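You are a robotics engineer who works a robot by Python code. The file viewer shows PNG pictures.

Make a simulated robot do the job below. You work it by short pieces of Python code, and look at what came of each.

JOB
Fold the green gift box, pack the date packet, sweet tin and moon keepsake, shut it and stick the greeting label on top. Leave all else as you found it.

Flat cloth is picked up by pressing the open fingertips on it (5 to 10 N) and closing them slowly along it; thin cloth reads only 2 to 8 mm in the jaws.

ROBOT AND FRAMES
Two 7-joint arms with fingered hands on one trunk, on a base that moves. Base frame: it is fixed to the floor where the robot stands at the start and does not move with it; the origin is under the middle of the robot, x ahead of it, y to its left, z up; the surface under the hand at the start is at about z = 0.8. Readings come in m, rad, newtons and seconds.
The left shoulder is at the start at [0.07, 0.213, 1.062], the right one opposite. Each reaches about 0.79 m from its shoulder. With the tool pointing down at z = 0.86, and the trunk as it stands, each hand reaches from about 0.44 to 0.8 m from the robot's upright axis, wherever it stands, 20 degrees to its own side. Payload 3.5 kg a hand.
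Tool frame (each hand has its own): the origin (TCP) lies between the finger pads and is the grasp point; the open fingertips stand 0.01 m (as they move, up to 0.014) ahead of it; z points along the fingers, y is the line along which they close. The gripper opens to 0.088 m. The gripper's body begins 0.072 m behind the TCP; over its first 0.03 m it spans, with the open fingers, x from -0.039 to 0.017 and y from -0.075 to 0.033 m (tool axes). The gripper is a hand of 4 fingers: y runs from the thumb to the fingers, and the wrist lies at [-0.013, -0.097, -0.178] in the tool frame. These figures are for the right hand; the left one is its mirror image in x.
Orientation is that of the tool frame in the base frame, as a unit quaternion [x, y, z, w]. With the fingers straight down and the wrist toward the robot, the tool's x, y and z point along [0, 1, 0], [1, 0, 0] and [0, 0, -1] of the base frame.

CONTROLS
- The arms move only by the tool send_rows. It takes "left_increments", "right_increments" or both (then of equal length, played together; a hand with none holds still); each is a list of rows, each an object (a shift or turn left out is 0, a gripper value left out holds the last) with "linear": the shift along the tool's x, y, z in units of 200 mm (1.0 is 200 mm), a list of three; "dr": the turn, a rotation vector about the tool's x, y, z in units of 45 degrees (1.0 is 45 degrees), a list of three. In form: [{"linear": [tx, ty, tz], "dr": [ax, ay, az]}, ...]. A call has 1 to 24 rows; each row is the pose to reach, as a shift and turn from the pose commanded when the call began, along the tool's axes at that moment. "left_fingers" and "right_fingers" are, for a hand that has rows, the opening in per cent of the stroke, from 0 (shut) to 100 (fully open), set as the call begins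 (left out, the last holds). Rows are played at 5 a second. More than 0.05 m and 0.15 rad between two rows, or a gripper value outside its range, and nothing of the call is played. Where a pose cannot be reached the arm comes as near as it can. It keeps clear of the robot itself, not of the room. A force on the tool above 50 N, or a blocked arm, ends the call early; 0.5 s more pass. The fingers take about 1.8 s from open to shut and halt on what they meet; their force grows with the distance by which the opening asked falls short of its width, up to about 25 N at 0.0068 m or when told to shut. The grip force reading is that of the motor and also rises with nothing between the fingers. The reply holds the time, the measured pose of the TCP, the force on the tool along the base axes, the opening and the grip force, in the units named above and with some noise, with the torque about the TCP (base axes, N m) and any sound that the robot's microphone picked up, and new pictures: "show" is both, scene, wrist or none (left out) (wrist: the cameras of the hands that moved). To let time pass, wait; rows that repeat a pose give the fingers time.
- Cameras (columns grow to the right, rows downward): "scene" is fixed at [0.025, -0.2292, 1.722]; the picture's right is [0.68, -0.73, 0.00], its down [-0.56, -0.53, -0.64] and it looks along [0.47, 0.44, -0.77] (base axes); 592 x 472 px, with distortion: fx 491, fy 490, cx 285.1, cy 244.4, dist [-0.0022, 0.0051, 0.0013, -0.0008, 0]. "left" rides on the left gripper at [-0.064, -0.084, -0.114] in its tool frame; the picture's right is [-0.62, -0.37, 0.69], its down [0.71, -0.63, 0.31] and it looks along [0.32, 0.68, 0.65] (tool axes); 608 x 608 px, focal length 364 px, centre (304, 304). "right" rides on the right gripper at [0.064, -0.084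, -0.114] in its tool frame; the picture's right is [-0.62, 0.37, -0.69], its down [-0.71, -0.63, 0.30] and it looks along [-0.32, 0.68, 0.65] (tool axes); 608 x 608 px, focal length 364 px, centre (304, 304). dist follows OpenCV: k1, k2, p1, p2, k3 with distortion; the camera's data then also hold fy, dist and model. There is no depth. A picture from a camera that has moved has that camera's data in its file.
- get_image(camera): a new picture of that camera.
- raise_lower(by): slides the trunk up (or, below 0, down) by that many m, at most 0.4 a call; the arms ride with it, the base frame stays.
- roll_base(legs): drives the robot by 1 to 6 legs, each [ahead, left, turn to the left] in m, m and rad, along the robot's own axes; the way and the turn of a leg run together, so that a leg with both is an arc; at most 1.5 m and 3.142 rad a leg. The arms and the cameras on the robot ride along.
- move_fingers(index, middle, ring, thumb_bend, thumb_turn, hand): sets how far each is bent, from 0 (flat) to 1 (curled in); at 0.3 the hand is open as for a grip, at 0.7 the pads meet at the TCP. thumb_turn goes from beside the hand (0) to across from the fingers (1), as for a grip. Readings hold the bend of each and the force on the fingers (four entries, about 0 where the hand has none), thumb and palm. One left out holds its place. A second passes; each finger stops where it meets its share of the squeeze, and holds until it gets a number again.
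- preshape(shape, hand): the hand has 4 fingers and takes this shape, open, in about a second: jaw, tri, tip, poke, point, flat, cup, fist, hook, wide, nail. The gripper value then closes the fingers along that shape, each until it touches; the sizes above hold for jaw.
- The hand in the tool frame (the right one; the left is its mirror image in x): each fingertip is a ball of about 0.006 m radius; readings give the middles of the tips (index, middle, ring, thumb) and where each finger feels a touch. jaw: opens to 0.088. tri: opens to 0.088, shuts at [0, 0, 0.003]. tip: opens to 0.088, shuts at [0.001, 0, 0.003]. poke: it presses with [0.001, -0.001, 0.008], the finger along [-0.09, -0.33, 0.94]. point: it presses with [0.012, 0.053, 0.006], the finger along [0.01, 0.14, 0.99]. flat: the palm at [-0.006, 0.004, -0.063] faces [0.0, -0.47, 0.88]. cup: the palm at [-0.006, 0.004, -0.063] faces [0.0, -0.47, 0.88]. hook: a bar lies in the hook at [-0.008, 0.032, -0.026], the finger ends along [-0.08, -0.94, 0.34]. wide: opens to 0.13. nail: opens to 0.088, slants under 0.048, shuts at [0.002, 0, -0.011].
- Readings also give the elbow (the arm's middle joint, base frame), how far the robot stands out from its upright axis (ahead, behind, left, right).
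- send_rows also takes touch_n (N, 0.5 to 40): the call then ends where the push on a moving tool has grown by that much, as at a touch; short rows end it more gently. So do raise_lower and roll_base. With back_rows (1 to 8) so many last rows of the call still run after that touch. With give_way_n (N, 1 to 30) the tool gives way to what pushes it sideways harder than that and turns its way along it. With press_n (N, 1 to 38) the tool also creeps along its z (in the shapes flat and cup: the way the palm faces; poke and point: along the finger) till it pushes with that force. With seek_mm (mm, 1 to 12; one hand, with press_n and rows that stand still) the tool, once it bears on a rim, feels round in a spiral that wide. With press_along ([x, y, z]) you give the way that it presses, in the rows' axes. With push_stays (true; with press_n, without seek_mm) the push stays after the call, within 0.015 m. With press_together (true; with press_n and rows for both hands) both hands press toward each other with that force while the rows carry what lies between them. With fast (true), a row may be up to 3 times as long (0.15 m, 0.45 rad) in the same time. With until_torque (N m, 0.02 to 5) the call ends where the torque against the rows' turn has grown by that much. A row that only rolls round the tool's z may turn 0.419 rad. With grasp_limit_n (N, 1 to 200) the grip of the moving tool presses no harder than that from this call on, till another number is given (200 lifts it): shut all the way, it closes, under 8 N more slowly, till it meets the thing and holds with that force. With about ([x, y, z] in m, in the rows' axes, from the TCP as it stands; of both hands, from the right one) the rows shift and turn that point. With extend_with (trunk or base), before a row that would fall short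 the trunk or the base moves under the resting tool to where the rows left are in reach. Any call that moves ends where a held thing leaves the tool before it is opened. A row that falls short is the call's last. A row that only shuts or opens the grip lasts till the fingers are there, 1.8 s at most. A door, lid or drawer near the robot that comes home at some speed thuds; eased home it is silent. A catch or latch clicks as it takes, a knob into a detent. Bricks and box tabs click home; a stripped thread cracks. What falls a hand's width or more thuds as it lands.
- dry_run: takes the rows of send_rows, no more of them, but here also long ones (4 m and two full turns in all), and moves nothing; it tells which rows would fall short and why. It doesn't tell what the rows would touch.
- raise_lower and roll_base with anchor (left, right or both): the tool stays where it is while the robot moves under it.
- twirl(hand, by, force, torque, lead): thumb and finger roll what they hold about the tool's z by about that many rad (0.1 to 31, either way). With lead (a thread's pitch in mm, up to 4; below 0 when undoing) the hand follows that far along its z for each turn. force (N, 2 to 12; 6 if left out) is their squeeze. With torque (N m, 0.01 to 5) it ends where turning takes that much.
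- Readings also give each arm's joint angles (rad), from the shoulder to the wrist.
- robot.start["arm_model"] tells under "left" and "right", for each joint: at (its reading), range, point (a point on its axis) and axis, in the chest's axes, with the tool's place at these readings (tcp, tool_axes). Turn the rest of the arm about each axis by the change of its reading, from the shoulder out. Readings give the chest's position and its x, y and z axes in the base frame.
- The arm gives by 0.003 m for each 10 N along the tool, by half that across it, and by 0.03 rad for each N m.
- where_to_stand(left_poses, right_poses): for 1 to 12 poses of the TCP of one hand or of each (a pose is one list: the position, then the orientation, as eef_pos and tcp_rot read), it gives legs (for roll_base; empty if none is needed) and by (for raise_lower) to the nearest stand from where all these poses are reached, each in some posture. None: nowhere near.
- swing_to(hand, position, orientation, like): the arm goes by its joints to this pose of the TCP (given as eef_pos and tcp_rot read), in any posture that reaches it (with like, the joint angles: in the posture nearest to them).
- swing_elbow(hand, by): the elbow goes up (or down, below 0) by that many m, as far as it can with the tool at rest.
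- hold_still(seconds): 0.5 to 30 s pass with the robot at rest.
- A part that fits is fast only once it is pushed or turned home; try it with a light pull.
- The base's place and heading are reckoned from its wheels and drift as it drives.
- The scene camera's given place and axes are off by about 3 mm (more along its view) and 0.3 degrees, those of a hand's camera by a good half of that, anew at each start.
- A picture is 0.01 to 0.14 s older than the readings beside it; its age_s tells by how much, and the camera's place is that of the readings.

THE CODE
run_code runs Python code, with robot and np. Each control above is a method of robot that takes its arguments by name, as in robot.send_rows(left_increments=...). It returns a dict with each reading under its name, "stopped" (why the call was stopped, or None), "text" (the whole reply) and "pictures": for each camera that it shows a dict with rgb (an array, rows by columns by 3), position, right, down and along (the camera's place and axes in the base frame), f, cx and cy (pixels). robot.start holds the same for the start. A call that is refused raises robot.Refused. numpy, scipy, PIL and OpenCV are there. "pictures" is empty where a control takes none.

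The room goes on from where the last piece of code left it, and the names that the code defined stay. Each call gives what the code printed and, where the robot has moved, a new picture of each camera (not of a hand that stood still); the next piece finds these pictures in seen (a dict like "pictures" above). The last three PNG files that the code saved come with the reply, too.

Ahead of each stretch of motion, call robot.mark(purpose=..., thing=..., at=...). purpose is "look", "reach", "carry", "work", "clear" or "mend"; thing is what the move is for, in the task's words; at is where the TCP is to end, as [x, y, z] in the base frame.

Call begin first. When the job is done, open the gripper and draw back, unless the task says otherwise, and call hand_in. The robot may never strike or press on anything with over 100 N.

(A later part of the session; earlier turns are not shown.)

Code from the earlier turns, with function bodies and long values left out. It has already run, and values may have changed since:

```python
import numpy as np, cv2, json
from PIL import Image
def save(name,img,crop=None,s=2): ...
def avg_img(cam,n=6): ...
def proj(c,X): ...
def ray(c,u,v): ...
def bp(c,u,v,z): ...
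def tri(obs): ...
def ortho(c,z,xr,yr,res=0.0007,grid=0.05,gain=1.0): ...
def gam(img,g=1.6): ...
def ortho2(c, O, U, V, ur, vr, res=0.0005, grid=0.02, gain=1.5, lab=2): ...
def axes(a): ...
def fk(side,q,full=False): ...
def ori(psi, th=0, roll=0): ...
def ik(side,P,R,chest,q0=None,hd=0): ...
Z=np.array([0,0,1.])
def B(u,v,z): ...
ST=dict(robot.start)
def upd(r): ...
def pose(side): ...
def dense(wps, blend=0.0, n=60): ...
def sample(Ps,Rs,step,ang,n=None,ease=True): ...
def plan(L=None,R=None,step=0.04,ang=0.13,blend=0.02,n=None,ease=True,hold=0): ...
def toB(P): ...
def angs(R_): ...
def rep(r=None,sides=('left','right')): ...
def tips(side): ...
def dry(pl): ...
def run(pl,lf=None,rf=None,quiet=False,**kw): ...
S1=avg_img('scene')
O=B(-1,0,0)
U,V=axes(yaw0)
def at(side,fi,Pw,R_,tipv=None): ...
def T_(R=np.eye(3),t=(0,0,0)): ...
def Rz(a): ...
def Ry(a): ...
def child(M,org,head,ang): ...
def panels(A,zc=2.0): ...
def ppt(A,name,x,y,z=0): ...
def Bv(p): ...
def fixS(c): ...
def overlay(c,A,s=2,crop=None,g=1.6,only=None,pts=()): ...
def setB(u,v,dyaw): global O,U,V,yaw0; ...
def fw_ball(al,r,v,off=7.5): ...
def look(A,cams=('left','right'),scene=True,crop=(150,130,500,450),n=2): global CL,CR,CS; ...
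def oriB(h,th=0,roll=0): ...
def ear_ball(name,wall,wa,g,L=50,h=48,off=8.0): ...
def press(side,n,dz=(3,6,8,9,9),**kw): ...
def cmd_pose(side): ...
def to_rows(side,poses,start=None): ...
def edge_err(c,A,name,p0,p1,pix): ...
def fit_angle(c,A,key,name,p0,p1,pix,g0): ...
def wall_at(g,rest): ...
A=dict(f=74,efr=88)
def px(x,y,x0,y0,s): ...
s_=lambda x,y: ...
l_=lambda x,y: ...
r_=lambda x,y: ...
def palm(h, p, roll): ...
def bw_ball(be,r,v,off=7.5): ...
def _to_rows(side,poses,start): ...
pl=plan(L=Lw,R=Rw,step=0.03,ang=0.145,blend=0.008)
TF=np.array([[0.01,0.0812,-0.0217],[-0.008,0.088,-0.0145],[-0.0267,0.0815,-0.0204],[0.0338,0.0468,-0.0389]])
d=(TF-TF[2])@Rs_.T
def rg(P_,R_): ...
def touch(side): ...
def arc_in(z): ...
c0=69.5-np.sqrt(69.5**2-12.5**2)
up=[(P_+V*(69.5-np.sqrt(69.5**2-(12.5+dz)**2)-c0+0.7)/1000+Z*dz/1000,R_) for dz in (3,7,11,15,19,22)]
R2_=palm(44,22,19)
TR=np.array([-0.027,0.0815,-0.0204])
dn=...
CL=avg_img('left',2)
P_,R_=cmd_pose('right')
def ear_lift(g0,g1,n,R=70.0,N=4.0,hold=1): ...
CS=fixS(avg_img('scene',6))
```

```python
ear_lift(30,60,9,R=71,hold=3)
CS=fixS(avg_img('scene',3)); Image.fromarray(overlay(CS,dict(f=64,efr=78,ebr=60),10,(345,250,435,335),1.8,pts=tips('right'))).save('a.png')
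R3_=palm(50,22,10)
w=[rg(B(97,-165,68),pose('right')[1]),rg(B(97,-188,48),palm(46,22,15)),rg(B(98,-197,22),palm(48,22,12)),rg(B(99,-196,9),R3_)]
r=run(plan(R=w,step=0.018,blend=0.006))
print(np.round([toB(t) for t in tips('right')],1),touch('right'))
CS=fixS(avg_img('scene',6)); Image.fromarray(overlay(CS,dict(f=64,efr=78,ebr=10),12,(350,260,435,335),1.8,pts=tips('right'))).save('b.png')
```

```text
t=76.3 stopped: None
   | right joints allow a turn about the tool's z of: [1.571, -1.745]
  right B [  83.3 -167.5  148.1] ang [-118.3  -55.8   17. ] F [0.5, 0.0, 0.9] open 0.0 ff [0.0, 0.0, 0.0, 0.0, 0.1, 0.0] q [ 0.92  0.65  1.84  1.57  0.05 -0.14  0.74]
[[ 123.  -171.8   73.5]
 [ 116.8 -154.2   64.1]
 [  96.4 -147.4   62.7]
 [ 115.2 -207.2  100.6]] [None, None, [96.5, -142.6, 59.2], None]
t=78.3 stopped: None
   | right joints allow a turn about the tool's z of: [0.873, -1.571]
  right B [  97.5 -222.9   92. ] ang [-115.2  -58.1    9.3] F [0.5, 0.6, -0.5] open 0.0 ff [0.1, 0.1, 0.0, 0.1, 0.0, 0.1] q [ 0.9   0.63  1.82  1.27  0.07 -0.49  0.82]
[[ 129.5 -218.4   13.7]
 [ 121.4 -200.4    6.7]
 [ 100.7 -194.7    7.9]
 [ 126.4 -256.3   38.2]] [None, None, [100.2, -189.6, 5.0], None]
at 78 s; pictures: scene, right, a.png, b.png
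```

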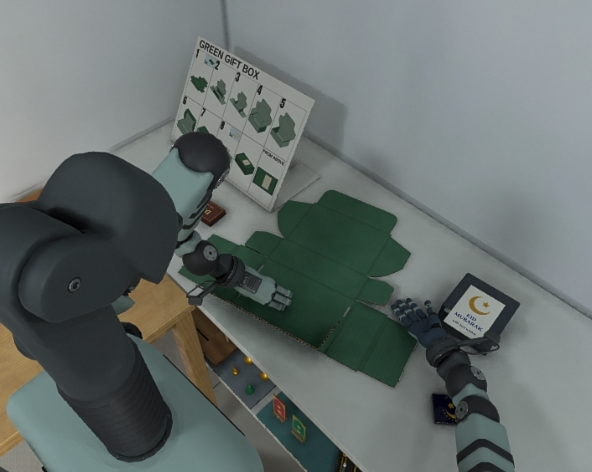

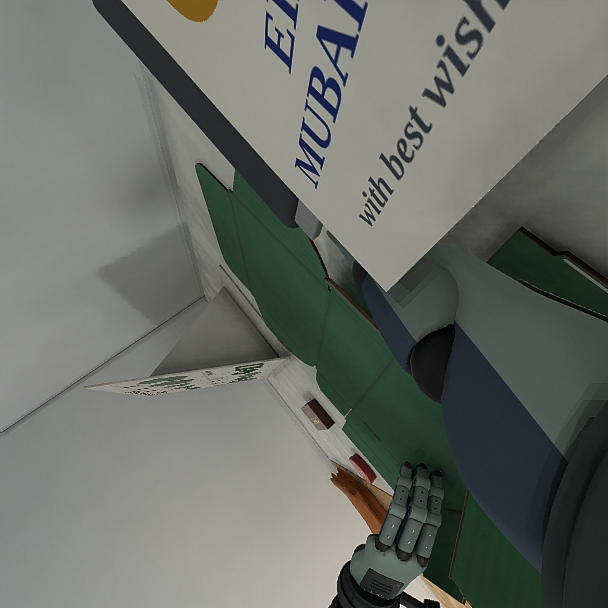

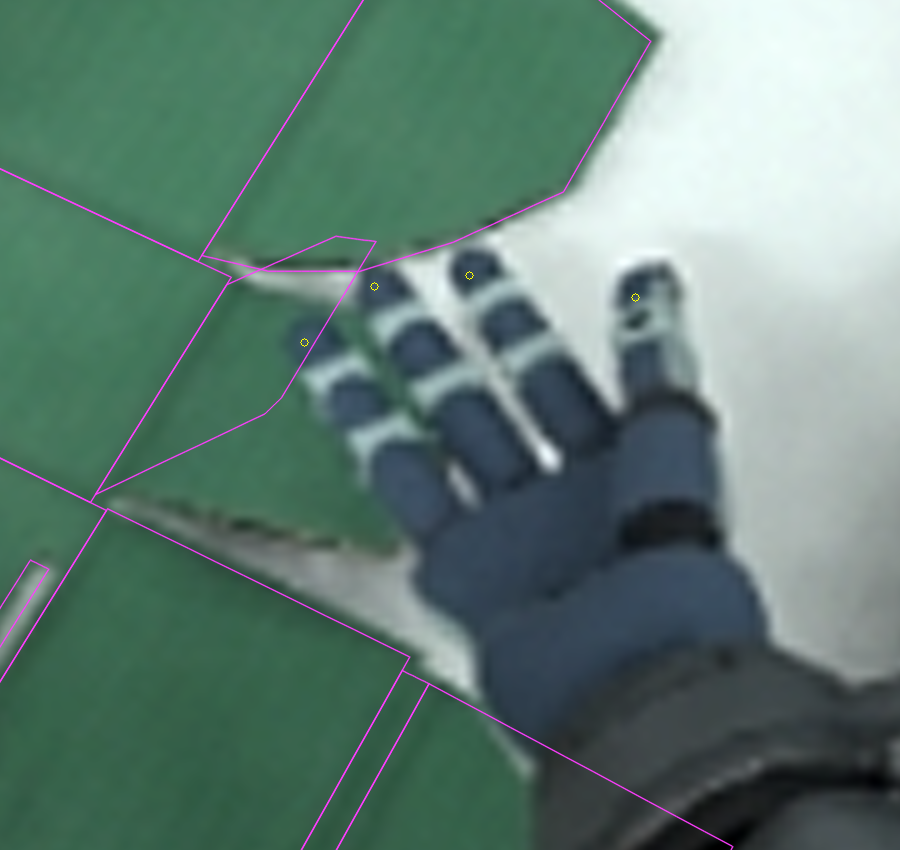

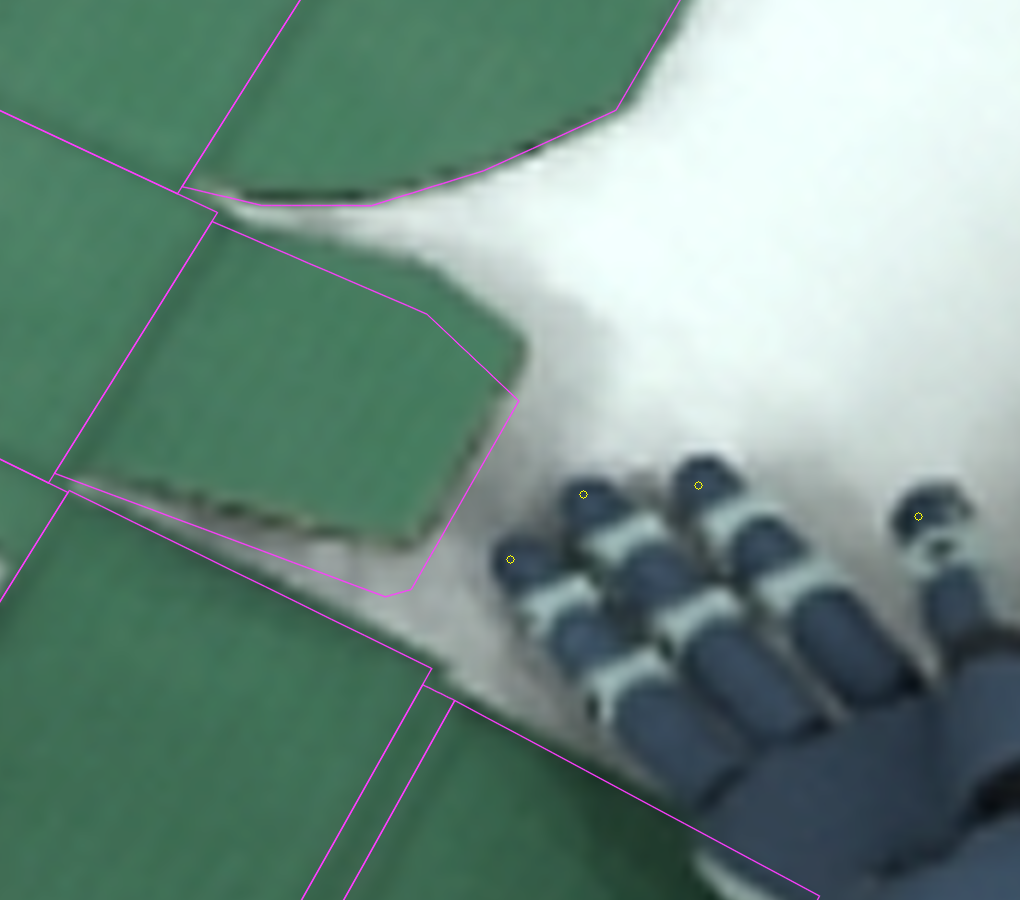

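```python
def seg(a,b,r0,r1=None,n=5):
    r1=r0 if r1 is None else r1
    return [(np.array(a,float)+(np.array(b,float)-np.array(a,float))*s,r0+(r1-r0)*s) for s in np.linspace(0,1,n)]
def hand_spheres(shape,side='right',T=None):
    S={}
    S['body']=sum([seg((x,22,-66),(x*0.6-5,-45,-112),12,17) for x in (8,-9,-27)],[])
    ax=np.array([0,0.605,0.796]); c=np.array([-13,-66,-130.]); e1=np.array([1.,0,0]); e2=np.cross(ax,e1)
    S['wrist']=[(c+ax*k+30*(np.cos(a)*e1+np.sin(a)*e2),12) for a in np.arange(0,6.28,0.52) for k in (8,-8)]+[(np.array([-13,-103,-178.]),45)]
    S['cam']=[(np.array([68,-92,-122.]),21)]+seg((20,-75,-138),(60,-92,-128),8)
    if shape=='flat':
        T=TF*1000 if T is None else T
        S['fingers']=sum([seg((x,24,-65),T[i],8,6.3,7) for i,x in enumerate((10,-9,-27))],[])
        S['thumb']=seg((15,-25,-80),(32,12,-60),15,12)+seg((34,16,-57),T[3],8,6.5)
    elif shape=='nail':
        S['fingers']=seg((8,24,-65),(4,50,-41),8)+seg((4,50,-41),(2,41,-20),7)+seg((2,41,-20),(1,27,-11.7),6.3,n=3)+sum([seg((x,24,-65),(x,15,-33),8)+seg((x,15,-33),(x,-5,-33),6.5) for x in (-9,-25)],[])
        S['thumb']=seg((3,-22,-75),(0,-42,-60),16,12)+seg((0,-47,-55),(0,-48.4,-21.4),8)+seg((0,-48.4,-21.4),(0,-29.3,-10.9),7,6.3)
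    else:
        T=np.array(ST[side+'_fingertips'])*1000*np.array([1 if side=='right' else -1,1,1]) if T is None else T
        S['fingers']=[]
        for i,x in enumerate((8,-9,-27)):
            k=np.array([x,24,-65.]); d=T[i]-k; L=np.linalg.norm(d); bul=np.sqrt(max(78**2-L**2,0))*0.42
            m=(k+T[i])/2+np.array([0,d[2],-d[1]])/L*bul
            S['fingers']+=seg(k,m,8,7.5)+seg(m,T[i],7,6.3)
        mc=np.array([0,-22+0.42*T[3][1],-50.]); S['thumb']=seg((3,-22,-75),mc-[0,0,6],16,12)+seg(mc,T[3],8,6.3,7)
    m=np.array([1 if side=='right' else -1,1,1])
    return {k:(np.array([p*m for p,_ in v])/1000,np.array([r for _,r in v])/1000) for k,v in S.items()}
def d_box(P,c,h,yaw):
    q=(P-c)@Rz(yaw); d=np.abs(q)-h; return np.linalg.norm(np.maximum(d,0),axis=-1)+np.minimum(d.max(-1),0)
OBST={'stand':(np.array([0.692,-0.157,0.836]),np.array([0.055,0.061,0.037]),2.0),'label':(np.array([0.661,-0.158,0.8735]),np.array([0.058,0.039,0.001]),1.5)}
from matplotlib.path import Path as MPath
def d_panel(P,M,poly):
    q=(np.c_[(P-O)@U,(P-O)@V,(P-O)[:,2]]*1000-M[:3,3])@M[:3,:3]; pl=np.array(poly,float)
    ins=MPath(pl).contains_points(q[:,:2]); dm=np.full(len(q),1e9)
    for a,b in zip(pl,np.roll(pl,-1,0)):
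        t=np.clip((q[:,:2]-a)@(b-a)/((b-a)@(b-a)),0,1); dm=np.minimum(dm,np.linalg.norm(q[:,:2]-a-t[:,None]*(b-a),axis=1))
    return (np.sqrt(np.where(ins,0,dm)**2+q[:,2]**2)-1)/1000
def clear(ps,S,A=None,skip=(),lim=0.015,other=None):
    out={}
    for i,(P_,R_) in enumerate(ps):
        PN=panels(A[i] if isinstance(A,list) else A,1.0) if A is not None else {}
        for k,(c,r) in S.items():
            W=c@R_.T+P_; D={n:d_box(W,*o) for n,o in OBST.items()}
            if k in ('body','wrist','cam'): D['table']=W[:,2]-0.8
            for n,(M,poly) in PN.items():
                if n not in skip and not n.startswith('slot'): D[n]=d_panel(W,M,poly)
            if other is not None:
                So,(Po,Ro)=other[0],(other[1][i] if isinstance(other[1],list) else other[1])
                for k2,(c2,r2) in So.items(): D['other '+k2]=(np.linalg.norm(W[:,None]-(c2@Ro.T+Po)[None],axis=-1)-r2).min(1)
            for n,d in D.items():
                m=(d-r).min()
                if m<lim and m<out.get((k,n),(9,0))[0]: out[(k,n)]=(m,i)
    return {'%s/%s'%k:(int(round(v[0]*1000)),v[1]) for k,v in out.items()}
SF=hand_spheres('flat'); A=dict(f=65,efr=78,ebr=20)
print('now',clear([pose('right')],SF,A))
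R4_=palm(22,22,15)
w=[rg(B(104,-194,10),palm(32,22,12)),rg(B(135,-203,12),palm(22,24,15)),rg(B(175,-190,12),palm(22,23,15)),rg(B(193,-174,9),R4_)]
pl=plan(R=w,step=0.02,ang=0.09,blend=0.01); print(len(pl['right']),clear(pl['right'],SF,A,skip=('sr','ir','tr')))
print(dry({'right':w}).split('\n')[0])
CS=fixS(avg_img('scene',8)); Image.fromarray(ortho2(CS,O+[0,0,0.002],U,V,(0.06,0.32),(-0.36,-0.06),0.0003,grid=0.02,lab=1)).save('a.png')
d=np.abs(CS['rgb'].astype(int)-S1['rgb'].astype(int)).clip(0,63).astype(np.uint8)*4
save('b.png',np.hstack([gam(CS['rgb'][260:370,420:540],1.3),d[260:370,420:540]]),None,4)
```

```text
Traceback (most recent call last):
  File "code47", line 31, in <module>
    from matplotlib.path import Path as MPath
ModuleNotFoundError: No module named 'matplotlib'
at 78 s; pictures: none, as the robot has not moved
```

```python
def d_panel(P,M,poly):
    q=(np.c_[(P-O)@U,(P-O)@V,(P-O)[:,2]]*1000-M[:3,3])@M[:3,:3]; pl=np.array(poly,float)
    ins=np.zeros(len(q),bool); dm=np.full(len(q),1e9)
    for a,b in zip(pl,np.roll(pl,-1,0)):
        t=np.clip((q[:,:2]-a)@(b-a)/((b-a)@(b-a)),0,1); dm=np.minimum(dm,np.linalg.norm(q[:,:2]-a-t[:,None]*(b-a),axis=1))
        if a[1]!=b[1]: ins^=((a[1]>q[:,1])!=(b[1]>q[:,1]))&(q[:,0]<a[0]+(q[:,1]-a[1])*(b[0]-a[0])/(b[1]-a[1]))
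    return (np.sqrt(np.where(ins,0,dm)**2+q[:,2]**2)-1)/1000
def clear(ps,S,A=None,skip=(),lim=0.015,other=None):
    out={}
    for i,(P_,R_) in enumerate(ps):
        PN=panels(A[i] if isinstance(A,list) else A,1.0) if A is not None else {}
        for k,(c,r) in S.items():
            W=c@R_.T+P_; D={n:d_box(W,*o) for n,o in OBST.items()}
            if k in ('body','wrist','cam'): D['table']=W[:,2]-0.8
            for n,(M,poly) in PN.items():
                if n not in skip and not n.startswith('slot'): D[n]=d_panel(W,M,poly)
            if other is not None:
                So,(Po,Ro)=other[0],(other[1][i] if isinstance(other[1],list) else other[1])
                for k2,(c2,r2) in So.items(): D['other '+k2]=(np.linalg.norm(W[:,None]-(c2@Ro.T+Po)[None],axis=-1)-r2).min(1)
            for n,d in D.items():
                m=(d-r).min()
                if m<lim and m<out.get((k,n),(9,0))[0]: out[(k,n)]=(m,i)
    return {'%s/%s'%k:(int(round(v[0]*1000)),v[1]) for k,v in out.items()}
SF=hand_spheres('flat'); A=dict(f=65,efr=78,ebr=20)
print('now',clear([pose('right')],SF,A))
R4_=palm(22,22,15)
w=[rg(B(104,-194,10),palm(32,22,12)),rg(B(135,-203,12),palm(22,24,15)),rg(B(175,-190,12),palm(22,23,15)),rg(B(193,-174,9),R4_)]
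pl=plan(R=w,step=0.02,ang=0.09,blend=0.01); print(len(pl['right']),clear(pl['right'],SF,A,skip=('sr','ir','tr')))
print(dry({'right':w}).split('\n')[0])
CS=fixS(avg_img('scene',8)); Image.fromarray(ortho2(CS,O+[0,0,0.002],U,V,(0.06,0.32),(-0.36,-0.06),0.0003,grid=0.02,lab=1)).save('a.png')
d=np.abs(CS['rgb'].astype(int)-S1['rgb'].astype(int)).clip(0,63).astype(np.uint8)*4
save('b.png',np.hstack([gam(CS['rgb'][260:370,420:540],1.3),d[260:370,420:540]]),None,4)
```

```text
now {'body/label': (12, 0), 'fingers/ir': (14, 0), 'thumb/stand': (1, 0), 'thumb/label': (-6, 0)}
10 {'thumb/stand': (3, 6), 'thumb/label': (-2, 0), 'fingers/ebr': (12, 9), 'fingers/dr': (7, 9), 'body/ebr': (10, 9)}
every row is in reach
at 78 s; pictures: scene, a.png, b.png
```

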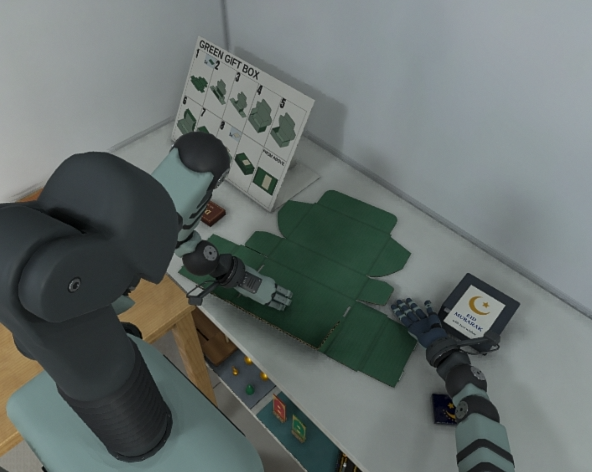

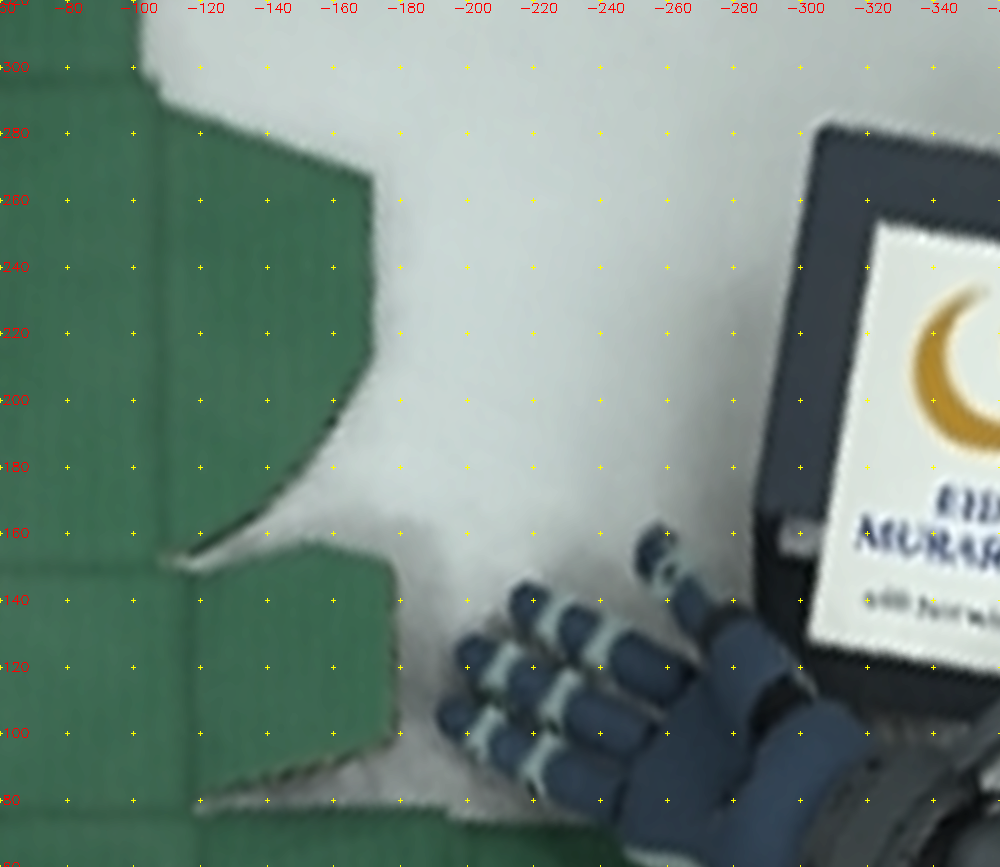

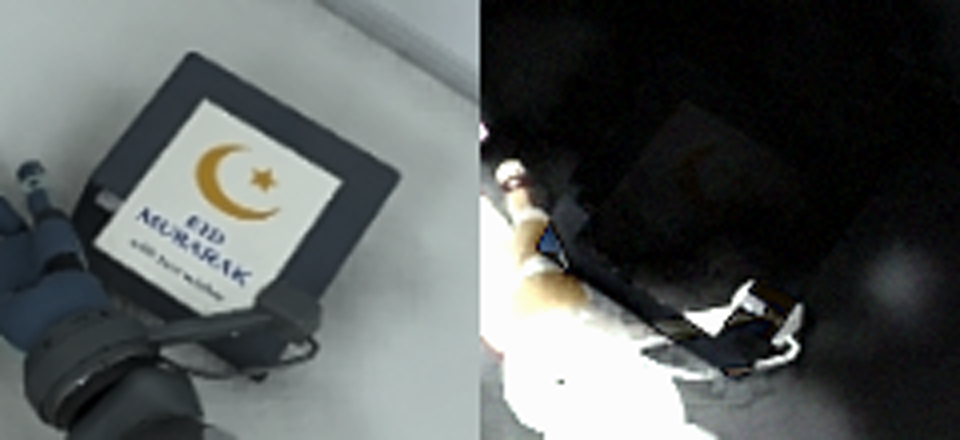

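```python
R4_=palm(22,22,17)
w=[rg(B(100,-191,10),palm(33,22,12)),rg(B(108,-191,36),palm(22,24,15)),rg(B(150,-183,42),palm(22,24,16)),rg(B(182,-176,24),palm(22,23,17)),rg(B(190,-173,11),R4_)]
pl=plan(R=w,step=0.022,ang=0.09,blend=0.01); print(len(pl['right']),clear(pl['right'],SF,A,skip=('sr','ir','tr')))
robot.mark(purpose='reach',thing='green gift box lid flap',at=w[-1][0].tolist())
r=run(pl); print(np.round([toB(t) for t in tips('right')],1),touch('right'))
P_,R_=pose('right')
r=run({'right':[(P_-Z*d/1000,R_) for d in (1.5,3,4,4.5,4.5,4.5)]},press_n=2.5,press_along=(R_.T@-Z).tolist()); print(np.round([toB(t) for t in tips('right')],1),touch('right'))
```

```text
11 {'fingers/ebr': (4, 4), 'thumb/stand': (6, 0), 'thumb/label': (-1, 0), 'body/ebr': (11, 10), 'fingers/dr': (9, 10)}
t=81.0 stopped: None
   | right joints allow a turn about the tool's z of: [1.047, -1.047]
  right B [ 170.7 -188.3   95.7] ang [-139.7  -57.1   16.1] F [0.1, -0.3, 0.2] open 0.0 ff [0.0, 0.0, 0.0, 0.1, 0.0, 0.1] q [ 0.87  0.39  1.86  1.22 -0.16  0.07  0.7 ]
[[ 204.3 -206.5   20.2]
 [ 204.9 -187.8   10.9]
 [ 188.4 -173.9    9.9]
 [ 184.7 -236.6   47.6]] [None, None, [190.2, -169.5, 6.5], None]
t=82.7 stopped: None
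   | right joints allow a turn about the tool's z of: [1.047, -0.873]
  right B [ 171.6 -188.5   90.5] ang [-139.7  -57.    15.7] F [-1.5, -0.3, 3.7] open 0.0 ff [0.0, 0.4, 2.4, 0.0, 0.0, 0.1] q [ 0.86  0.37  1.85  1.19 -0.18  0.04  0.7 ]
[[ 205.3 -206.    14.9]
 [ 205.5 -185.5    6.7]
 [ 189.6 -173.3    6. ]
 [ 185.6 -236.4   42. ]] [None, [207.0, -183.3, -0.0], [185.8, -172.8, 0.5], None]
at 83 s; pictures: scene, right
```

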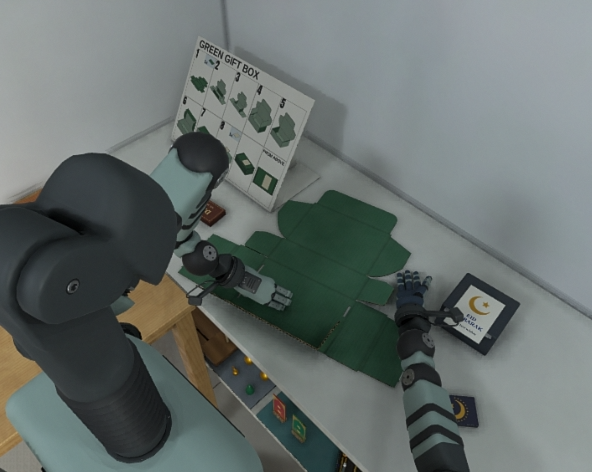

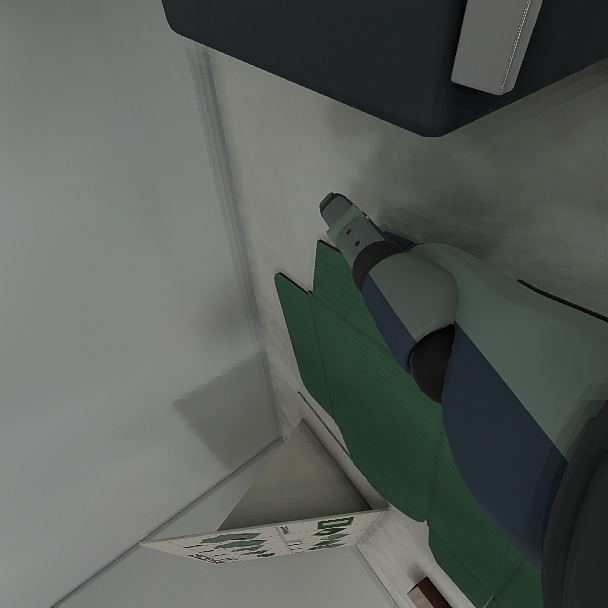

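```python
robot.mark(purpose='work',thing='green gift box',at=pose('left')[0].tolist())
r=press('left',34,dz=(2,3,3))
TR=np.array(ST['right_fingertips'][2]); R5_=palm(23,25.5,18); b0=toB(tips('right')[2])
robot.mark(purpose='work',thing='green gift box lid flap',at=at('right',2,B(194,-166,6),R5_,TR)[0].tolist())
ps=[at('right',2,B(b0[0]+0.45*d,b0[1]+0.89*d,b0[2]-0.3),R5_,TR) for d in (1.5,3,5,7,8.5,8.5,8.5)]
r=run({'right':ps}); print(np.round([toB(t) for t in tips('right')],1),touch('right'))
CS=fixS(avg_img('scene',6)); Image.fromarray(overlay(CS,dict(f=64,efr=78,ebr=18),12,(355,235,440,310),1.8,pts=tips('right'))).save('b.png')
```

```text
t=83.8 stopped: None
   | left joints allow a turn about the tool's z of: [1.047, -1.047]
  left B [-21.9  46.5  12.1] ang [-77.4   1.8  30. ] F [-1.5, 1.7, 31.5] open 0.061 ff [17.9, 0.1, 0.0, 0.0, 13.9, 0.1] q [ 1.94  0.09 -0.47  2.11 -1.22  0.42 -2.09]
t=85.7 stopped: None
   | right joints allow a turn about the tool's z of: [1.047, -1.047]
  right B [ 180.2 -176.1   94.5] ang [-137.7  -59.4   16.3] F [0.7, 0.5, 6.4] open 0.0 ff [0.1, 0.1, 5.9, 0.0, 0.0, 0.0] q [ 0.91  0.35  1.84  1.18 -0.09  0.08  0.72]
[[ 211.1 -195.8   18.2]
 [ 211.3 -174.9   11.6]
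 [ 192.  -166.1    6.1]
 [ 193.2 -225.5   47.2]] [None, None, [188.8, -166.1, -0.1], None]
at 86 s; pictures: scene, right, b.png
```

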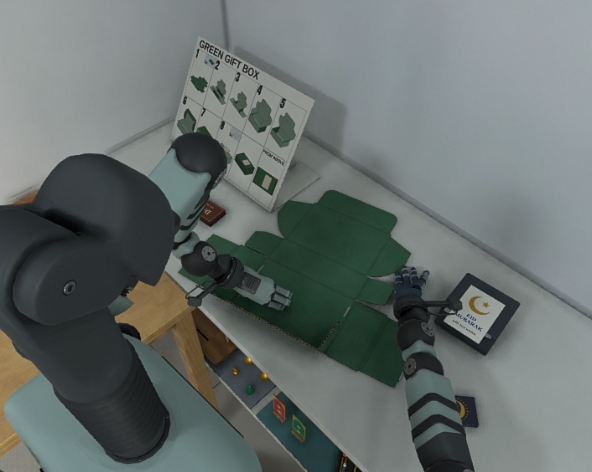

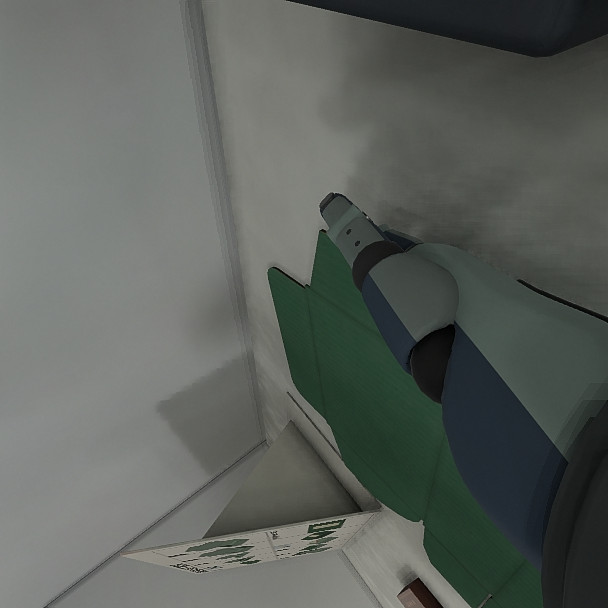

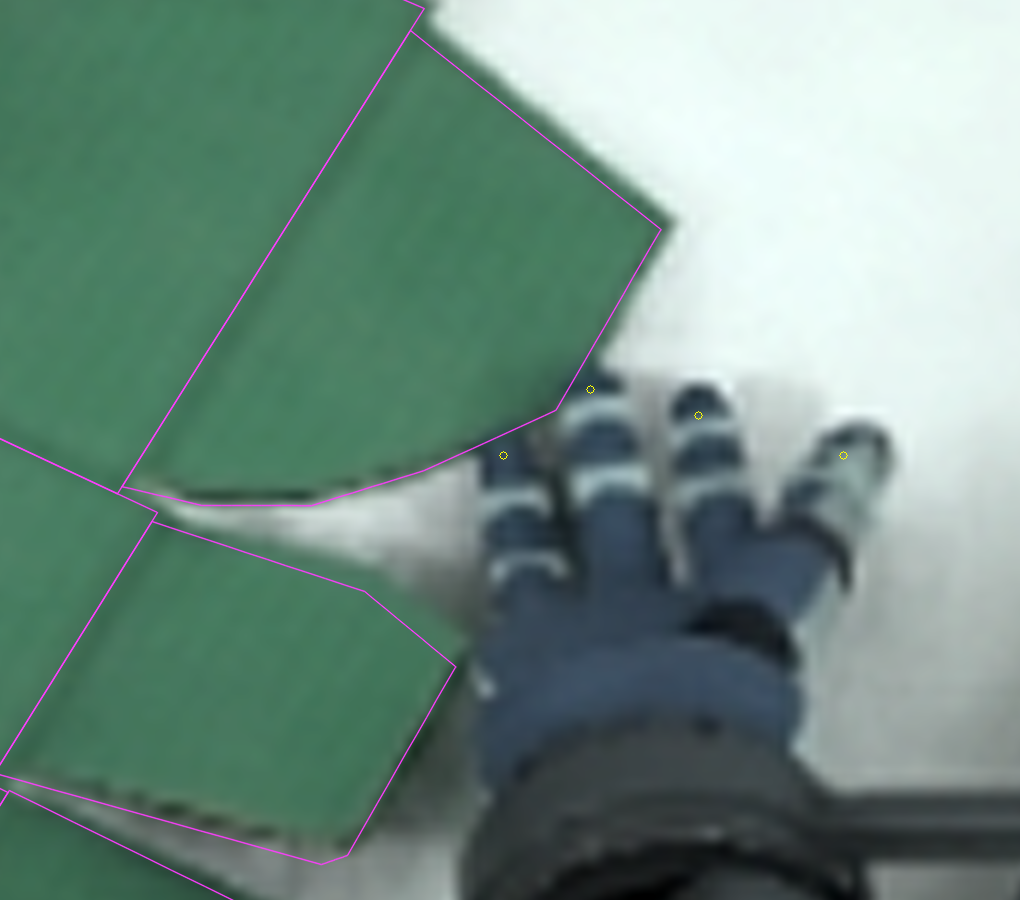

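```python
TR=np.array(ST['right_fingertips'][2]); R6_=palm(20,26,17)
ps=[at('right',2,B(*p),R6_,TR) for p in ((195,-170,5.8),(200,-174.5,5.8),(203,-176.5,5.6),(204,-175,5.4),(204.6,-173.5,5.4),(205.2,-172,5.4),(205.2,-172,5.4),(205.2,-172,5.4))]
print(clear(ps,SF,dict(f=64,efr=78,ebr=18),skip=('sr','ir','tr','dr')))
r=run({'right':ps}); print(np.round([toB(t) for t in tips('right')],1),touch('right'))
CS=fixS(avg_img('scene',6)); Image.fromarray(overlay(CS,dict(f=64,efr=78,ebr=18),12,(355,235,440,310),1.8,pts=tips('right'))).save('b.png')
```

```text
{'body/ebr': (9, 0), 'fingers/ebr': (12, 0)}
t=87.5 stopped: None
   | right joints allow a turn about the tool's z of: [1.047, -0.873]
  right B [ 193.  -181.2   92.4] ang [-141.   -61.1   15. ] F [-3.4, -1.4, 6.4] open 0.0 ff [0.0, 0.0, 7.4, 0.0, 0.0, 0.1] q [ 0.92  0.32  1.85  1.13 -0.09  0.13  0.75]
[[ 220.5 -201.9   15. ]
 [ 221.1 -180.9   10.8]
 [ 205.9 -170.1    5.5]
 [ 201.6 -230.8   44.3]] [None, None, [207.7, -166.1, -0.6], None]
at 88 s; pictures: scene, right, left, b.png
```

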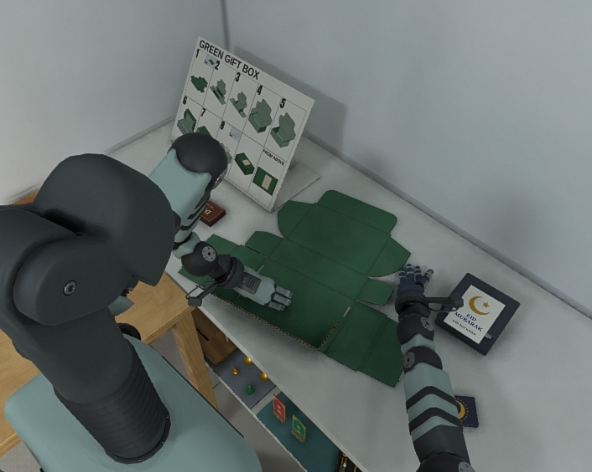

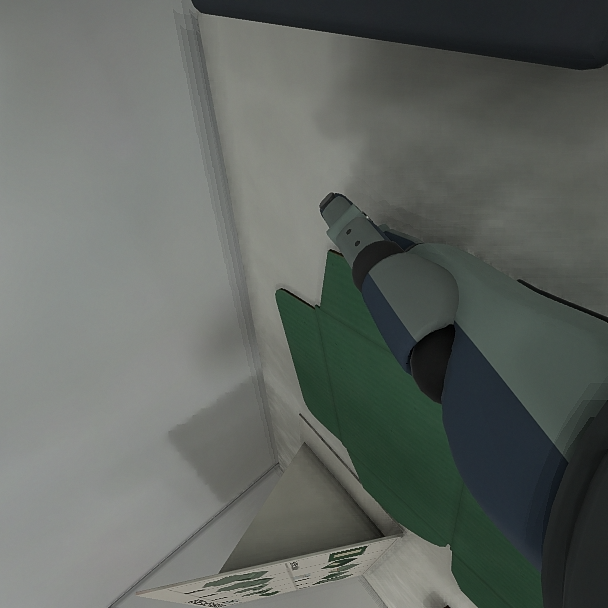

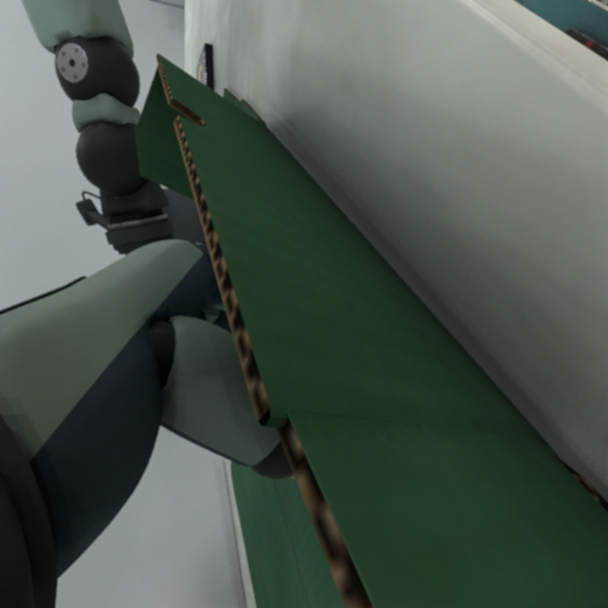

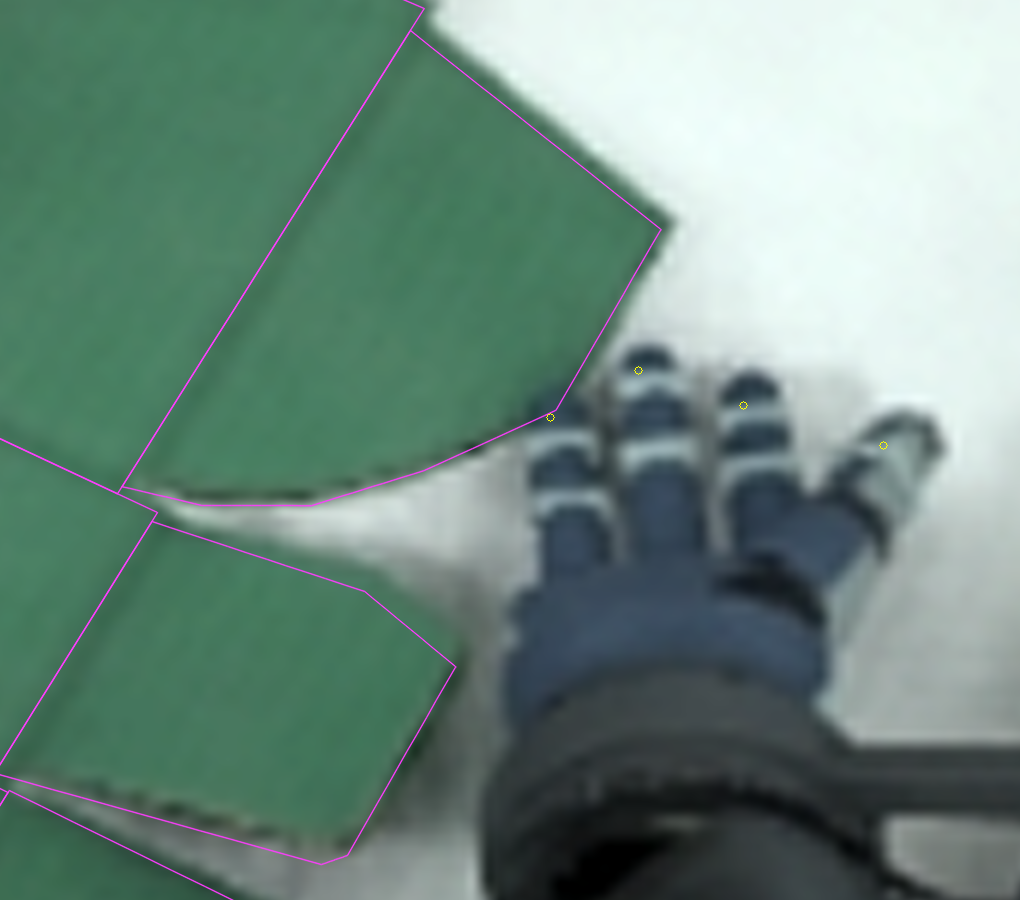

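```python
def flap_lift(side,gs,R,N,hd,sv=1,g0=0,dz0=0):
    P_,R_=cmd_pose(side); f=lambda g:(sv*V*R*(1-np.cos(np.radians(g)))+Z*R*np.sin(np.radians(g)))/1000
    gm=np.radians((g0+gs[-1])/2); a=np.radians(hd)
    al=U*np.cos(a)+np.sin(a)*(sv*V*np.cos(gm)-Z*np.sin(gm))
    r=run({side:[(P_+f(g)-f(g0),R_) for g in gs]},press_n=N,press_along=(R_.T@al).tolist())
    print(np.round([toB(t) for t in tips(side)],1),touch(side)); return r
robot.mark(purpose='work',thing='green gift box lid flap',at=(pose('right')[0]+V*0.03+Z*0.052).tolist())
r=flap_lift('right',[0.7,1.2,1.5,1.5,2.5,4,6,9,12,16,20,24,28,30],61,4.0,75)
CS=fixS(avg_img('scene',4)); Image.fromarray(overlay(CS,dict(f=64,efr=78,ebr=18,dr=28),12,(355,225,440,300),1.8,pts=tips('right'))).save('b.png')
```

```text
t=90.8 stopped: None
   | right joints allow a turn about the tool's z of: [1.047, -1.047]
  right B [ 194.  -173.   117.4] ang [-140.9  -61.7   15.6] F [-2.3, -6.3, -1.1] open 0.0 ff [0.1, 0.1, 5.5, 0.0, 0.0, 0.1] q [ 0.96  0.33  1.86  1.21 -0.04  0.23  0.76]
[[ 220.4 -195.2   40.1]
 [ 220.7 -175.    34.5]
 [ 204.5 -165.    25.1]
 [ 201.7 -223.5   70.1]] [None, None, [204.9, -164.2, 19.3], None]
at 91 s; pictures: scene, right, b.png
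```

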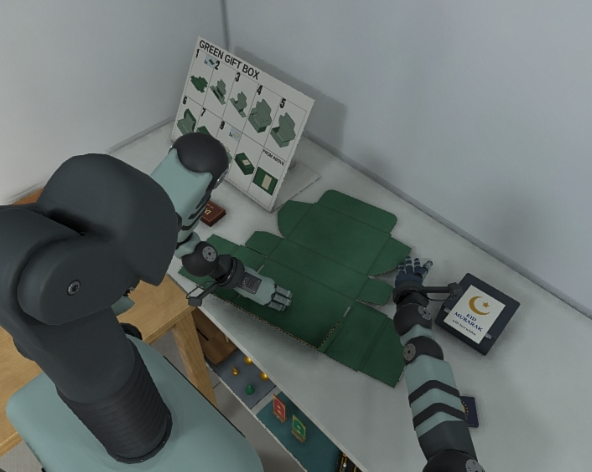

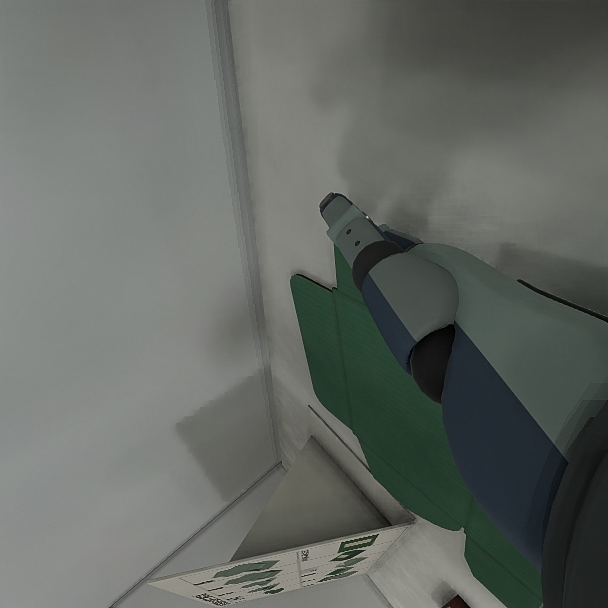

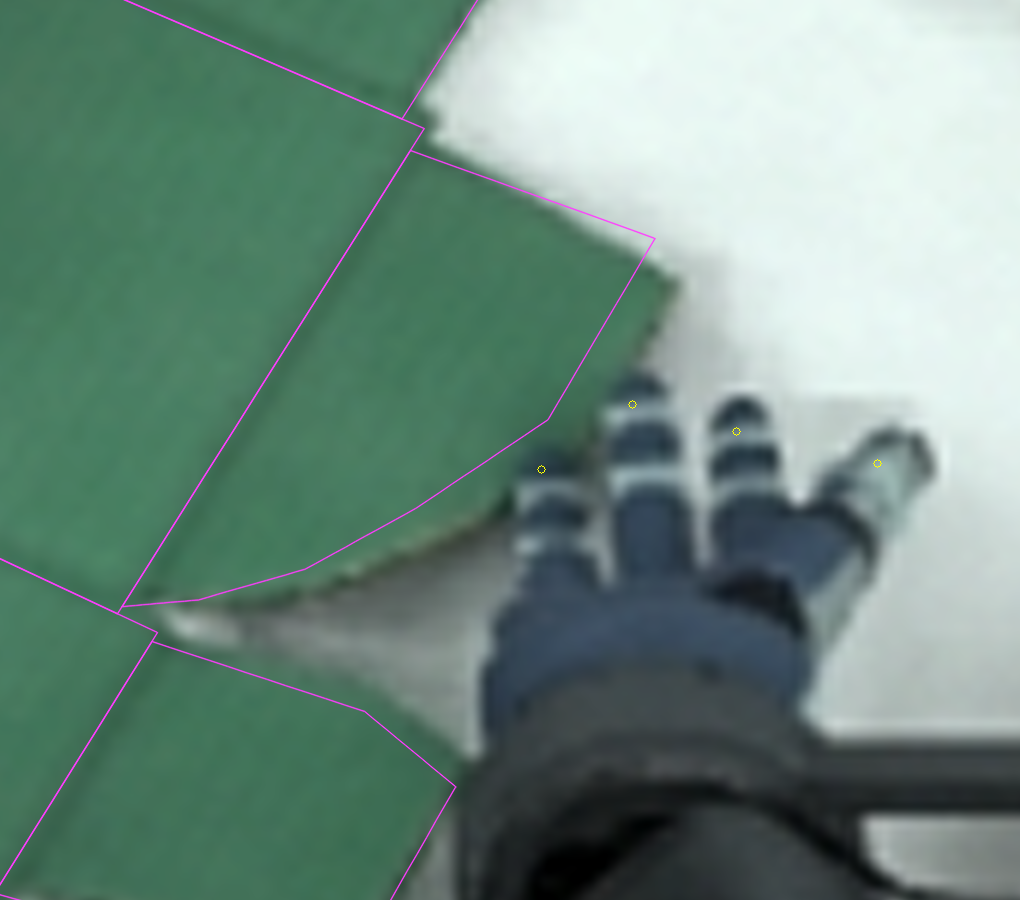

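```python
r=flap_lift('right',[21,25,29,33,37,40,40,40],61,3.5,80,g0=18)
CS=fixS(avg_img('scene',4)); Image.fromarray(overlay(CS,dict(f=64,efr=78,ebr=18,dr=40),12,(350,220,440,300),1.8,pts=tips('right'))).save('b.png')
```

```text
t=92.9 stopped: None
   | right joints allow a turn about the tool's z of: [1.222, -1.047]
  right B [ 195.6 -149.2  135.7] ang [-141.   -61.    15.3] F [0.0, -0.1, 0.9] open 0.0 ff [0.1, 0.1, 0.0, 0.0, 0.1, 0.1] q [ 0.98  0.29  1.86  1.23 -0.05  0.27  0.77]
[[ 223.2 -170.3   58.5]
 [ 224.2 -149.1   52. ]
 [ 208.2 -138.2   48.5]
 [ 204.2 -199.    87.8]] [None, None, [207.8, -139.0, 37.9], None]
at 93 s; pictures: scene, right, b.png
```

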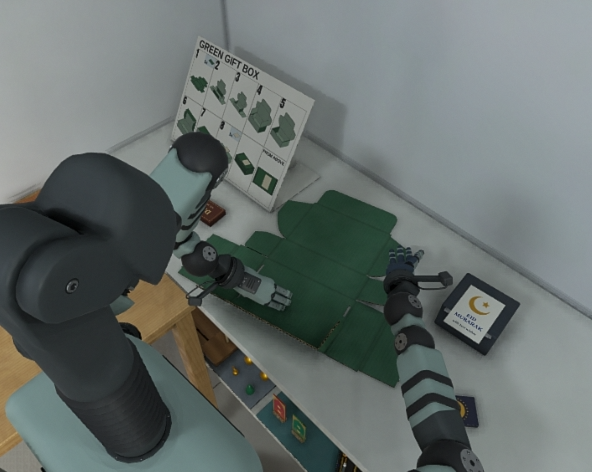

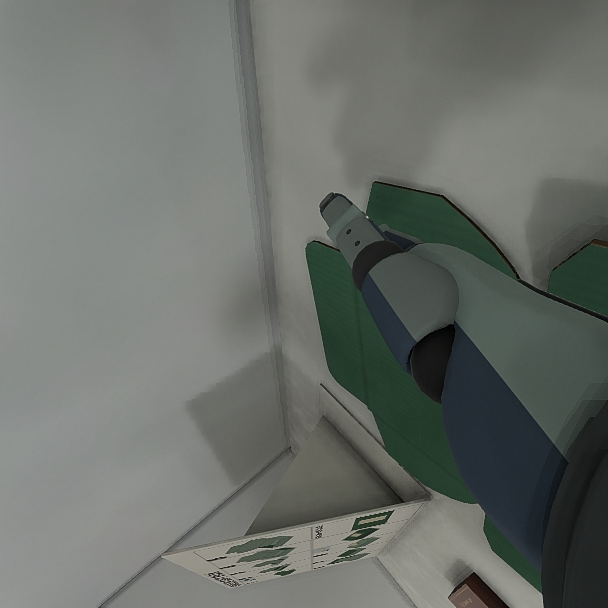

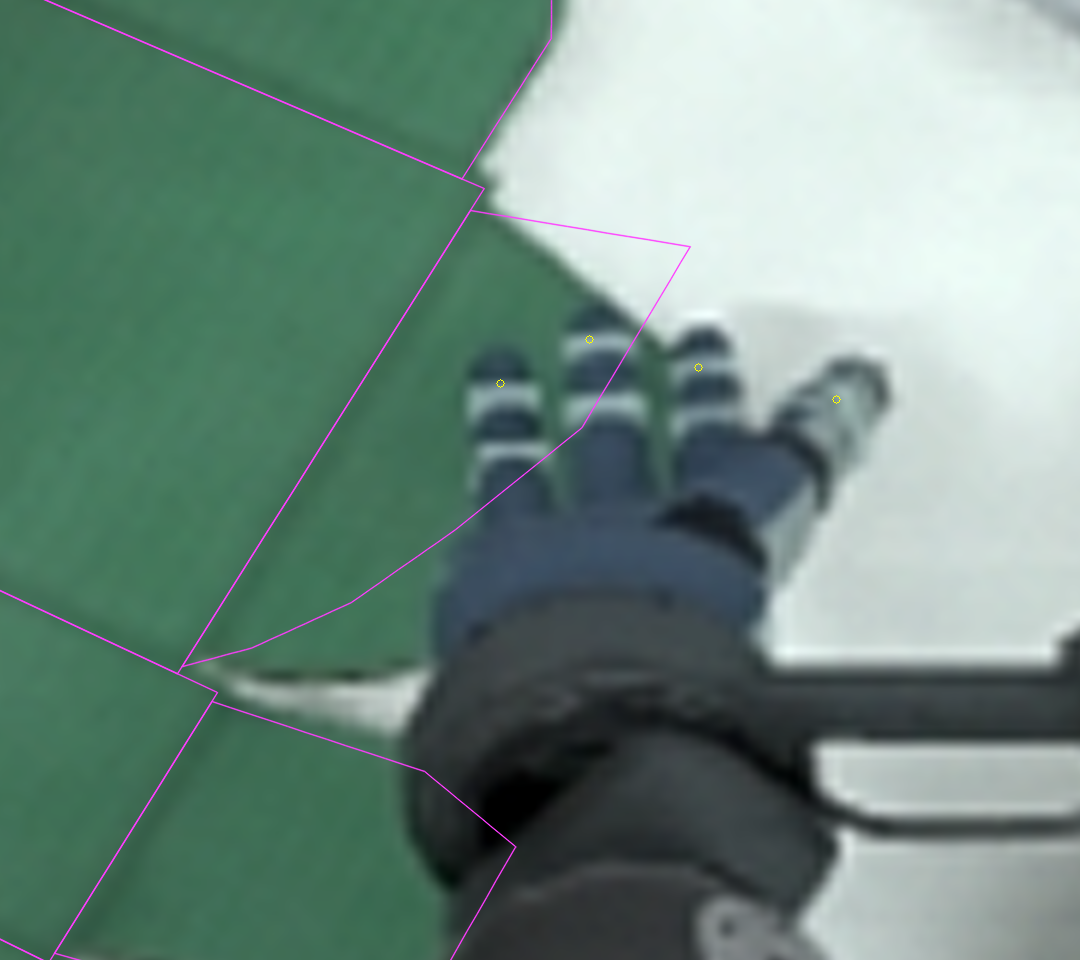

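```python
A=dict(f=64,efr=78,ebr=18)
R7_=palm(33,22,8); d=(TF-TF[2])@R7_.T; print(np.round(np.c_[d@U,d@V,d[:,2]]*1000,1).tolist())
w=[rg(B(165,-175,48),palm(20,25,15)),rg(B(112,-194,38),palm(24,23,12)),rg(B(94,-194,16),palm(30,22,9)),rg(B(93,-186,9),R7_),rg(B(96,-165,8),R7_)]
pl=plan(R=w,step=0.022,ang=0.09,blend=0.008); print(len(pl['right']),clear(pl['right'],SF,A,skip=('sr','ir','tr')))
w2=[rg(B(*p),palm(h,22,8)) for p,h in (((100,-148,7.5),36),((108,-132,7.5),40),((126,-121,7.5),43),((140,-113,7.5),45))]
print(clear(w2,SF,A,skip=('sr','ir','tr','ebr','b')), dry({'right':w+w2}).split('\n')[0])
robot.mark(purpose='mend',thing='green gift box back wall',at=w[-1][0].tolist())
r=run(pl); print(np.round([toB(t) for t in tips('right')],1),touch('right'))
CS=fixS(avg_img('scene',4)); Image.fromarray(overlay(CS,A,10,(340,240,440,335),1.8,pts=tips('right'))).save('b.png')
```

```text
[[20.4, -30.2, 4.3], [17.9, -10.4, -0.2], [0.0, 0.0, 0.0], [6.6, -66.1, 28.3]]
10 {'fingers/ebr': (-4, 9)}
{'fingers/dr': (-1, 3), 'fingers/lid': (5, 3)} every row is in reach
t=96.1 stopped: None
   | right joints allow a turn about the tool's z of: [1.571, -1.571]
  right B [  88.2 -190.6   91.3] ang [-132.7  -58.9    7.4] F [-0.1, 0.1, 0.6] open 0.0 ff [0.0, 0.0, 0.1, 0.0, 0.0, 0.0] q [ 0.76  0.62  1.83  1.56 -0.17  0.02  0.81]
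[[ 118.1 -194.1   12.2]
 [ 115.6 -172.2    9.3]
 [  98.1 -163.6    7.3]
 [ 104.3 -229.9   36.1]] [None, None, [97.8, -162.7, -3.3], None]
at 96 s; pictures: scene, right, b.png
```

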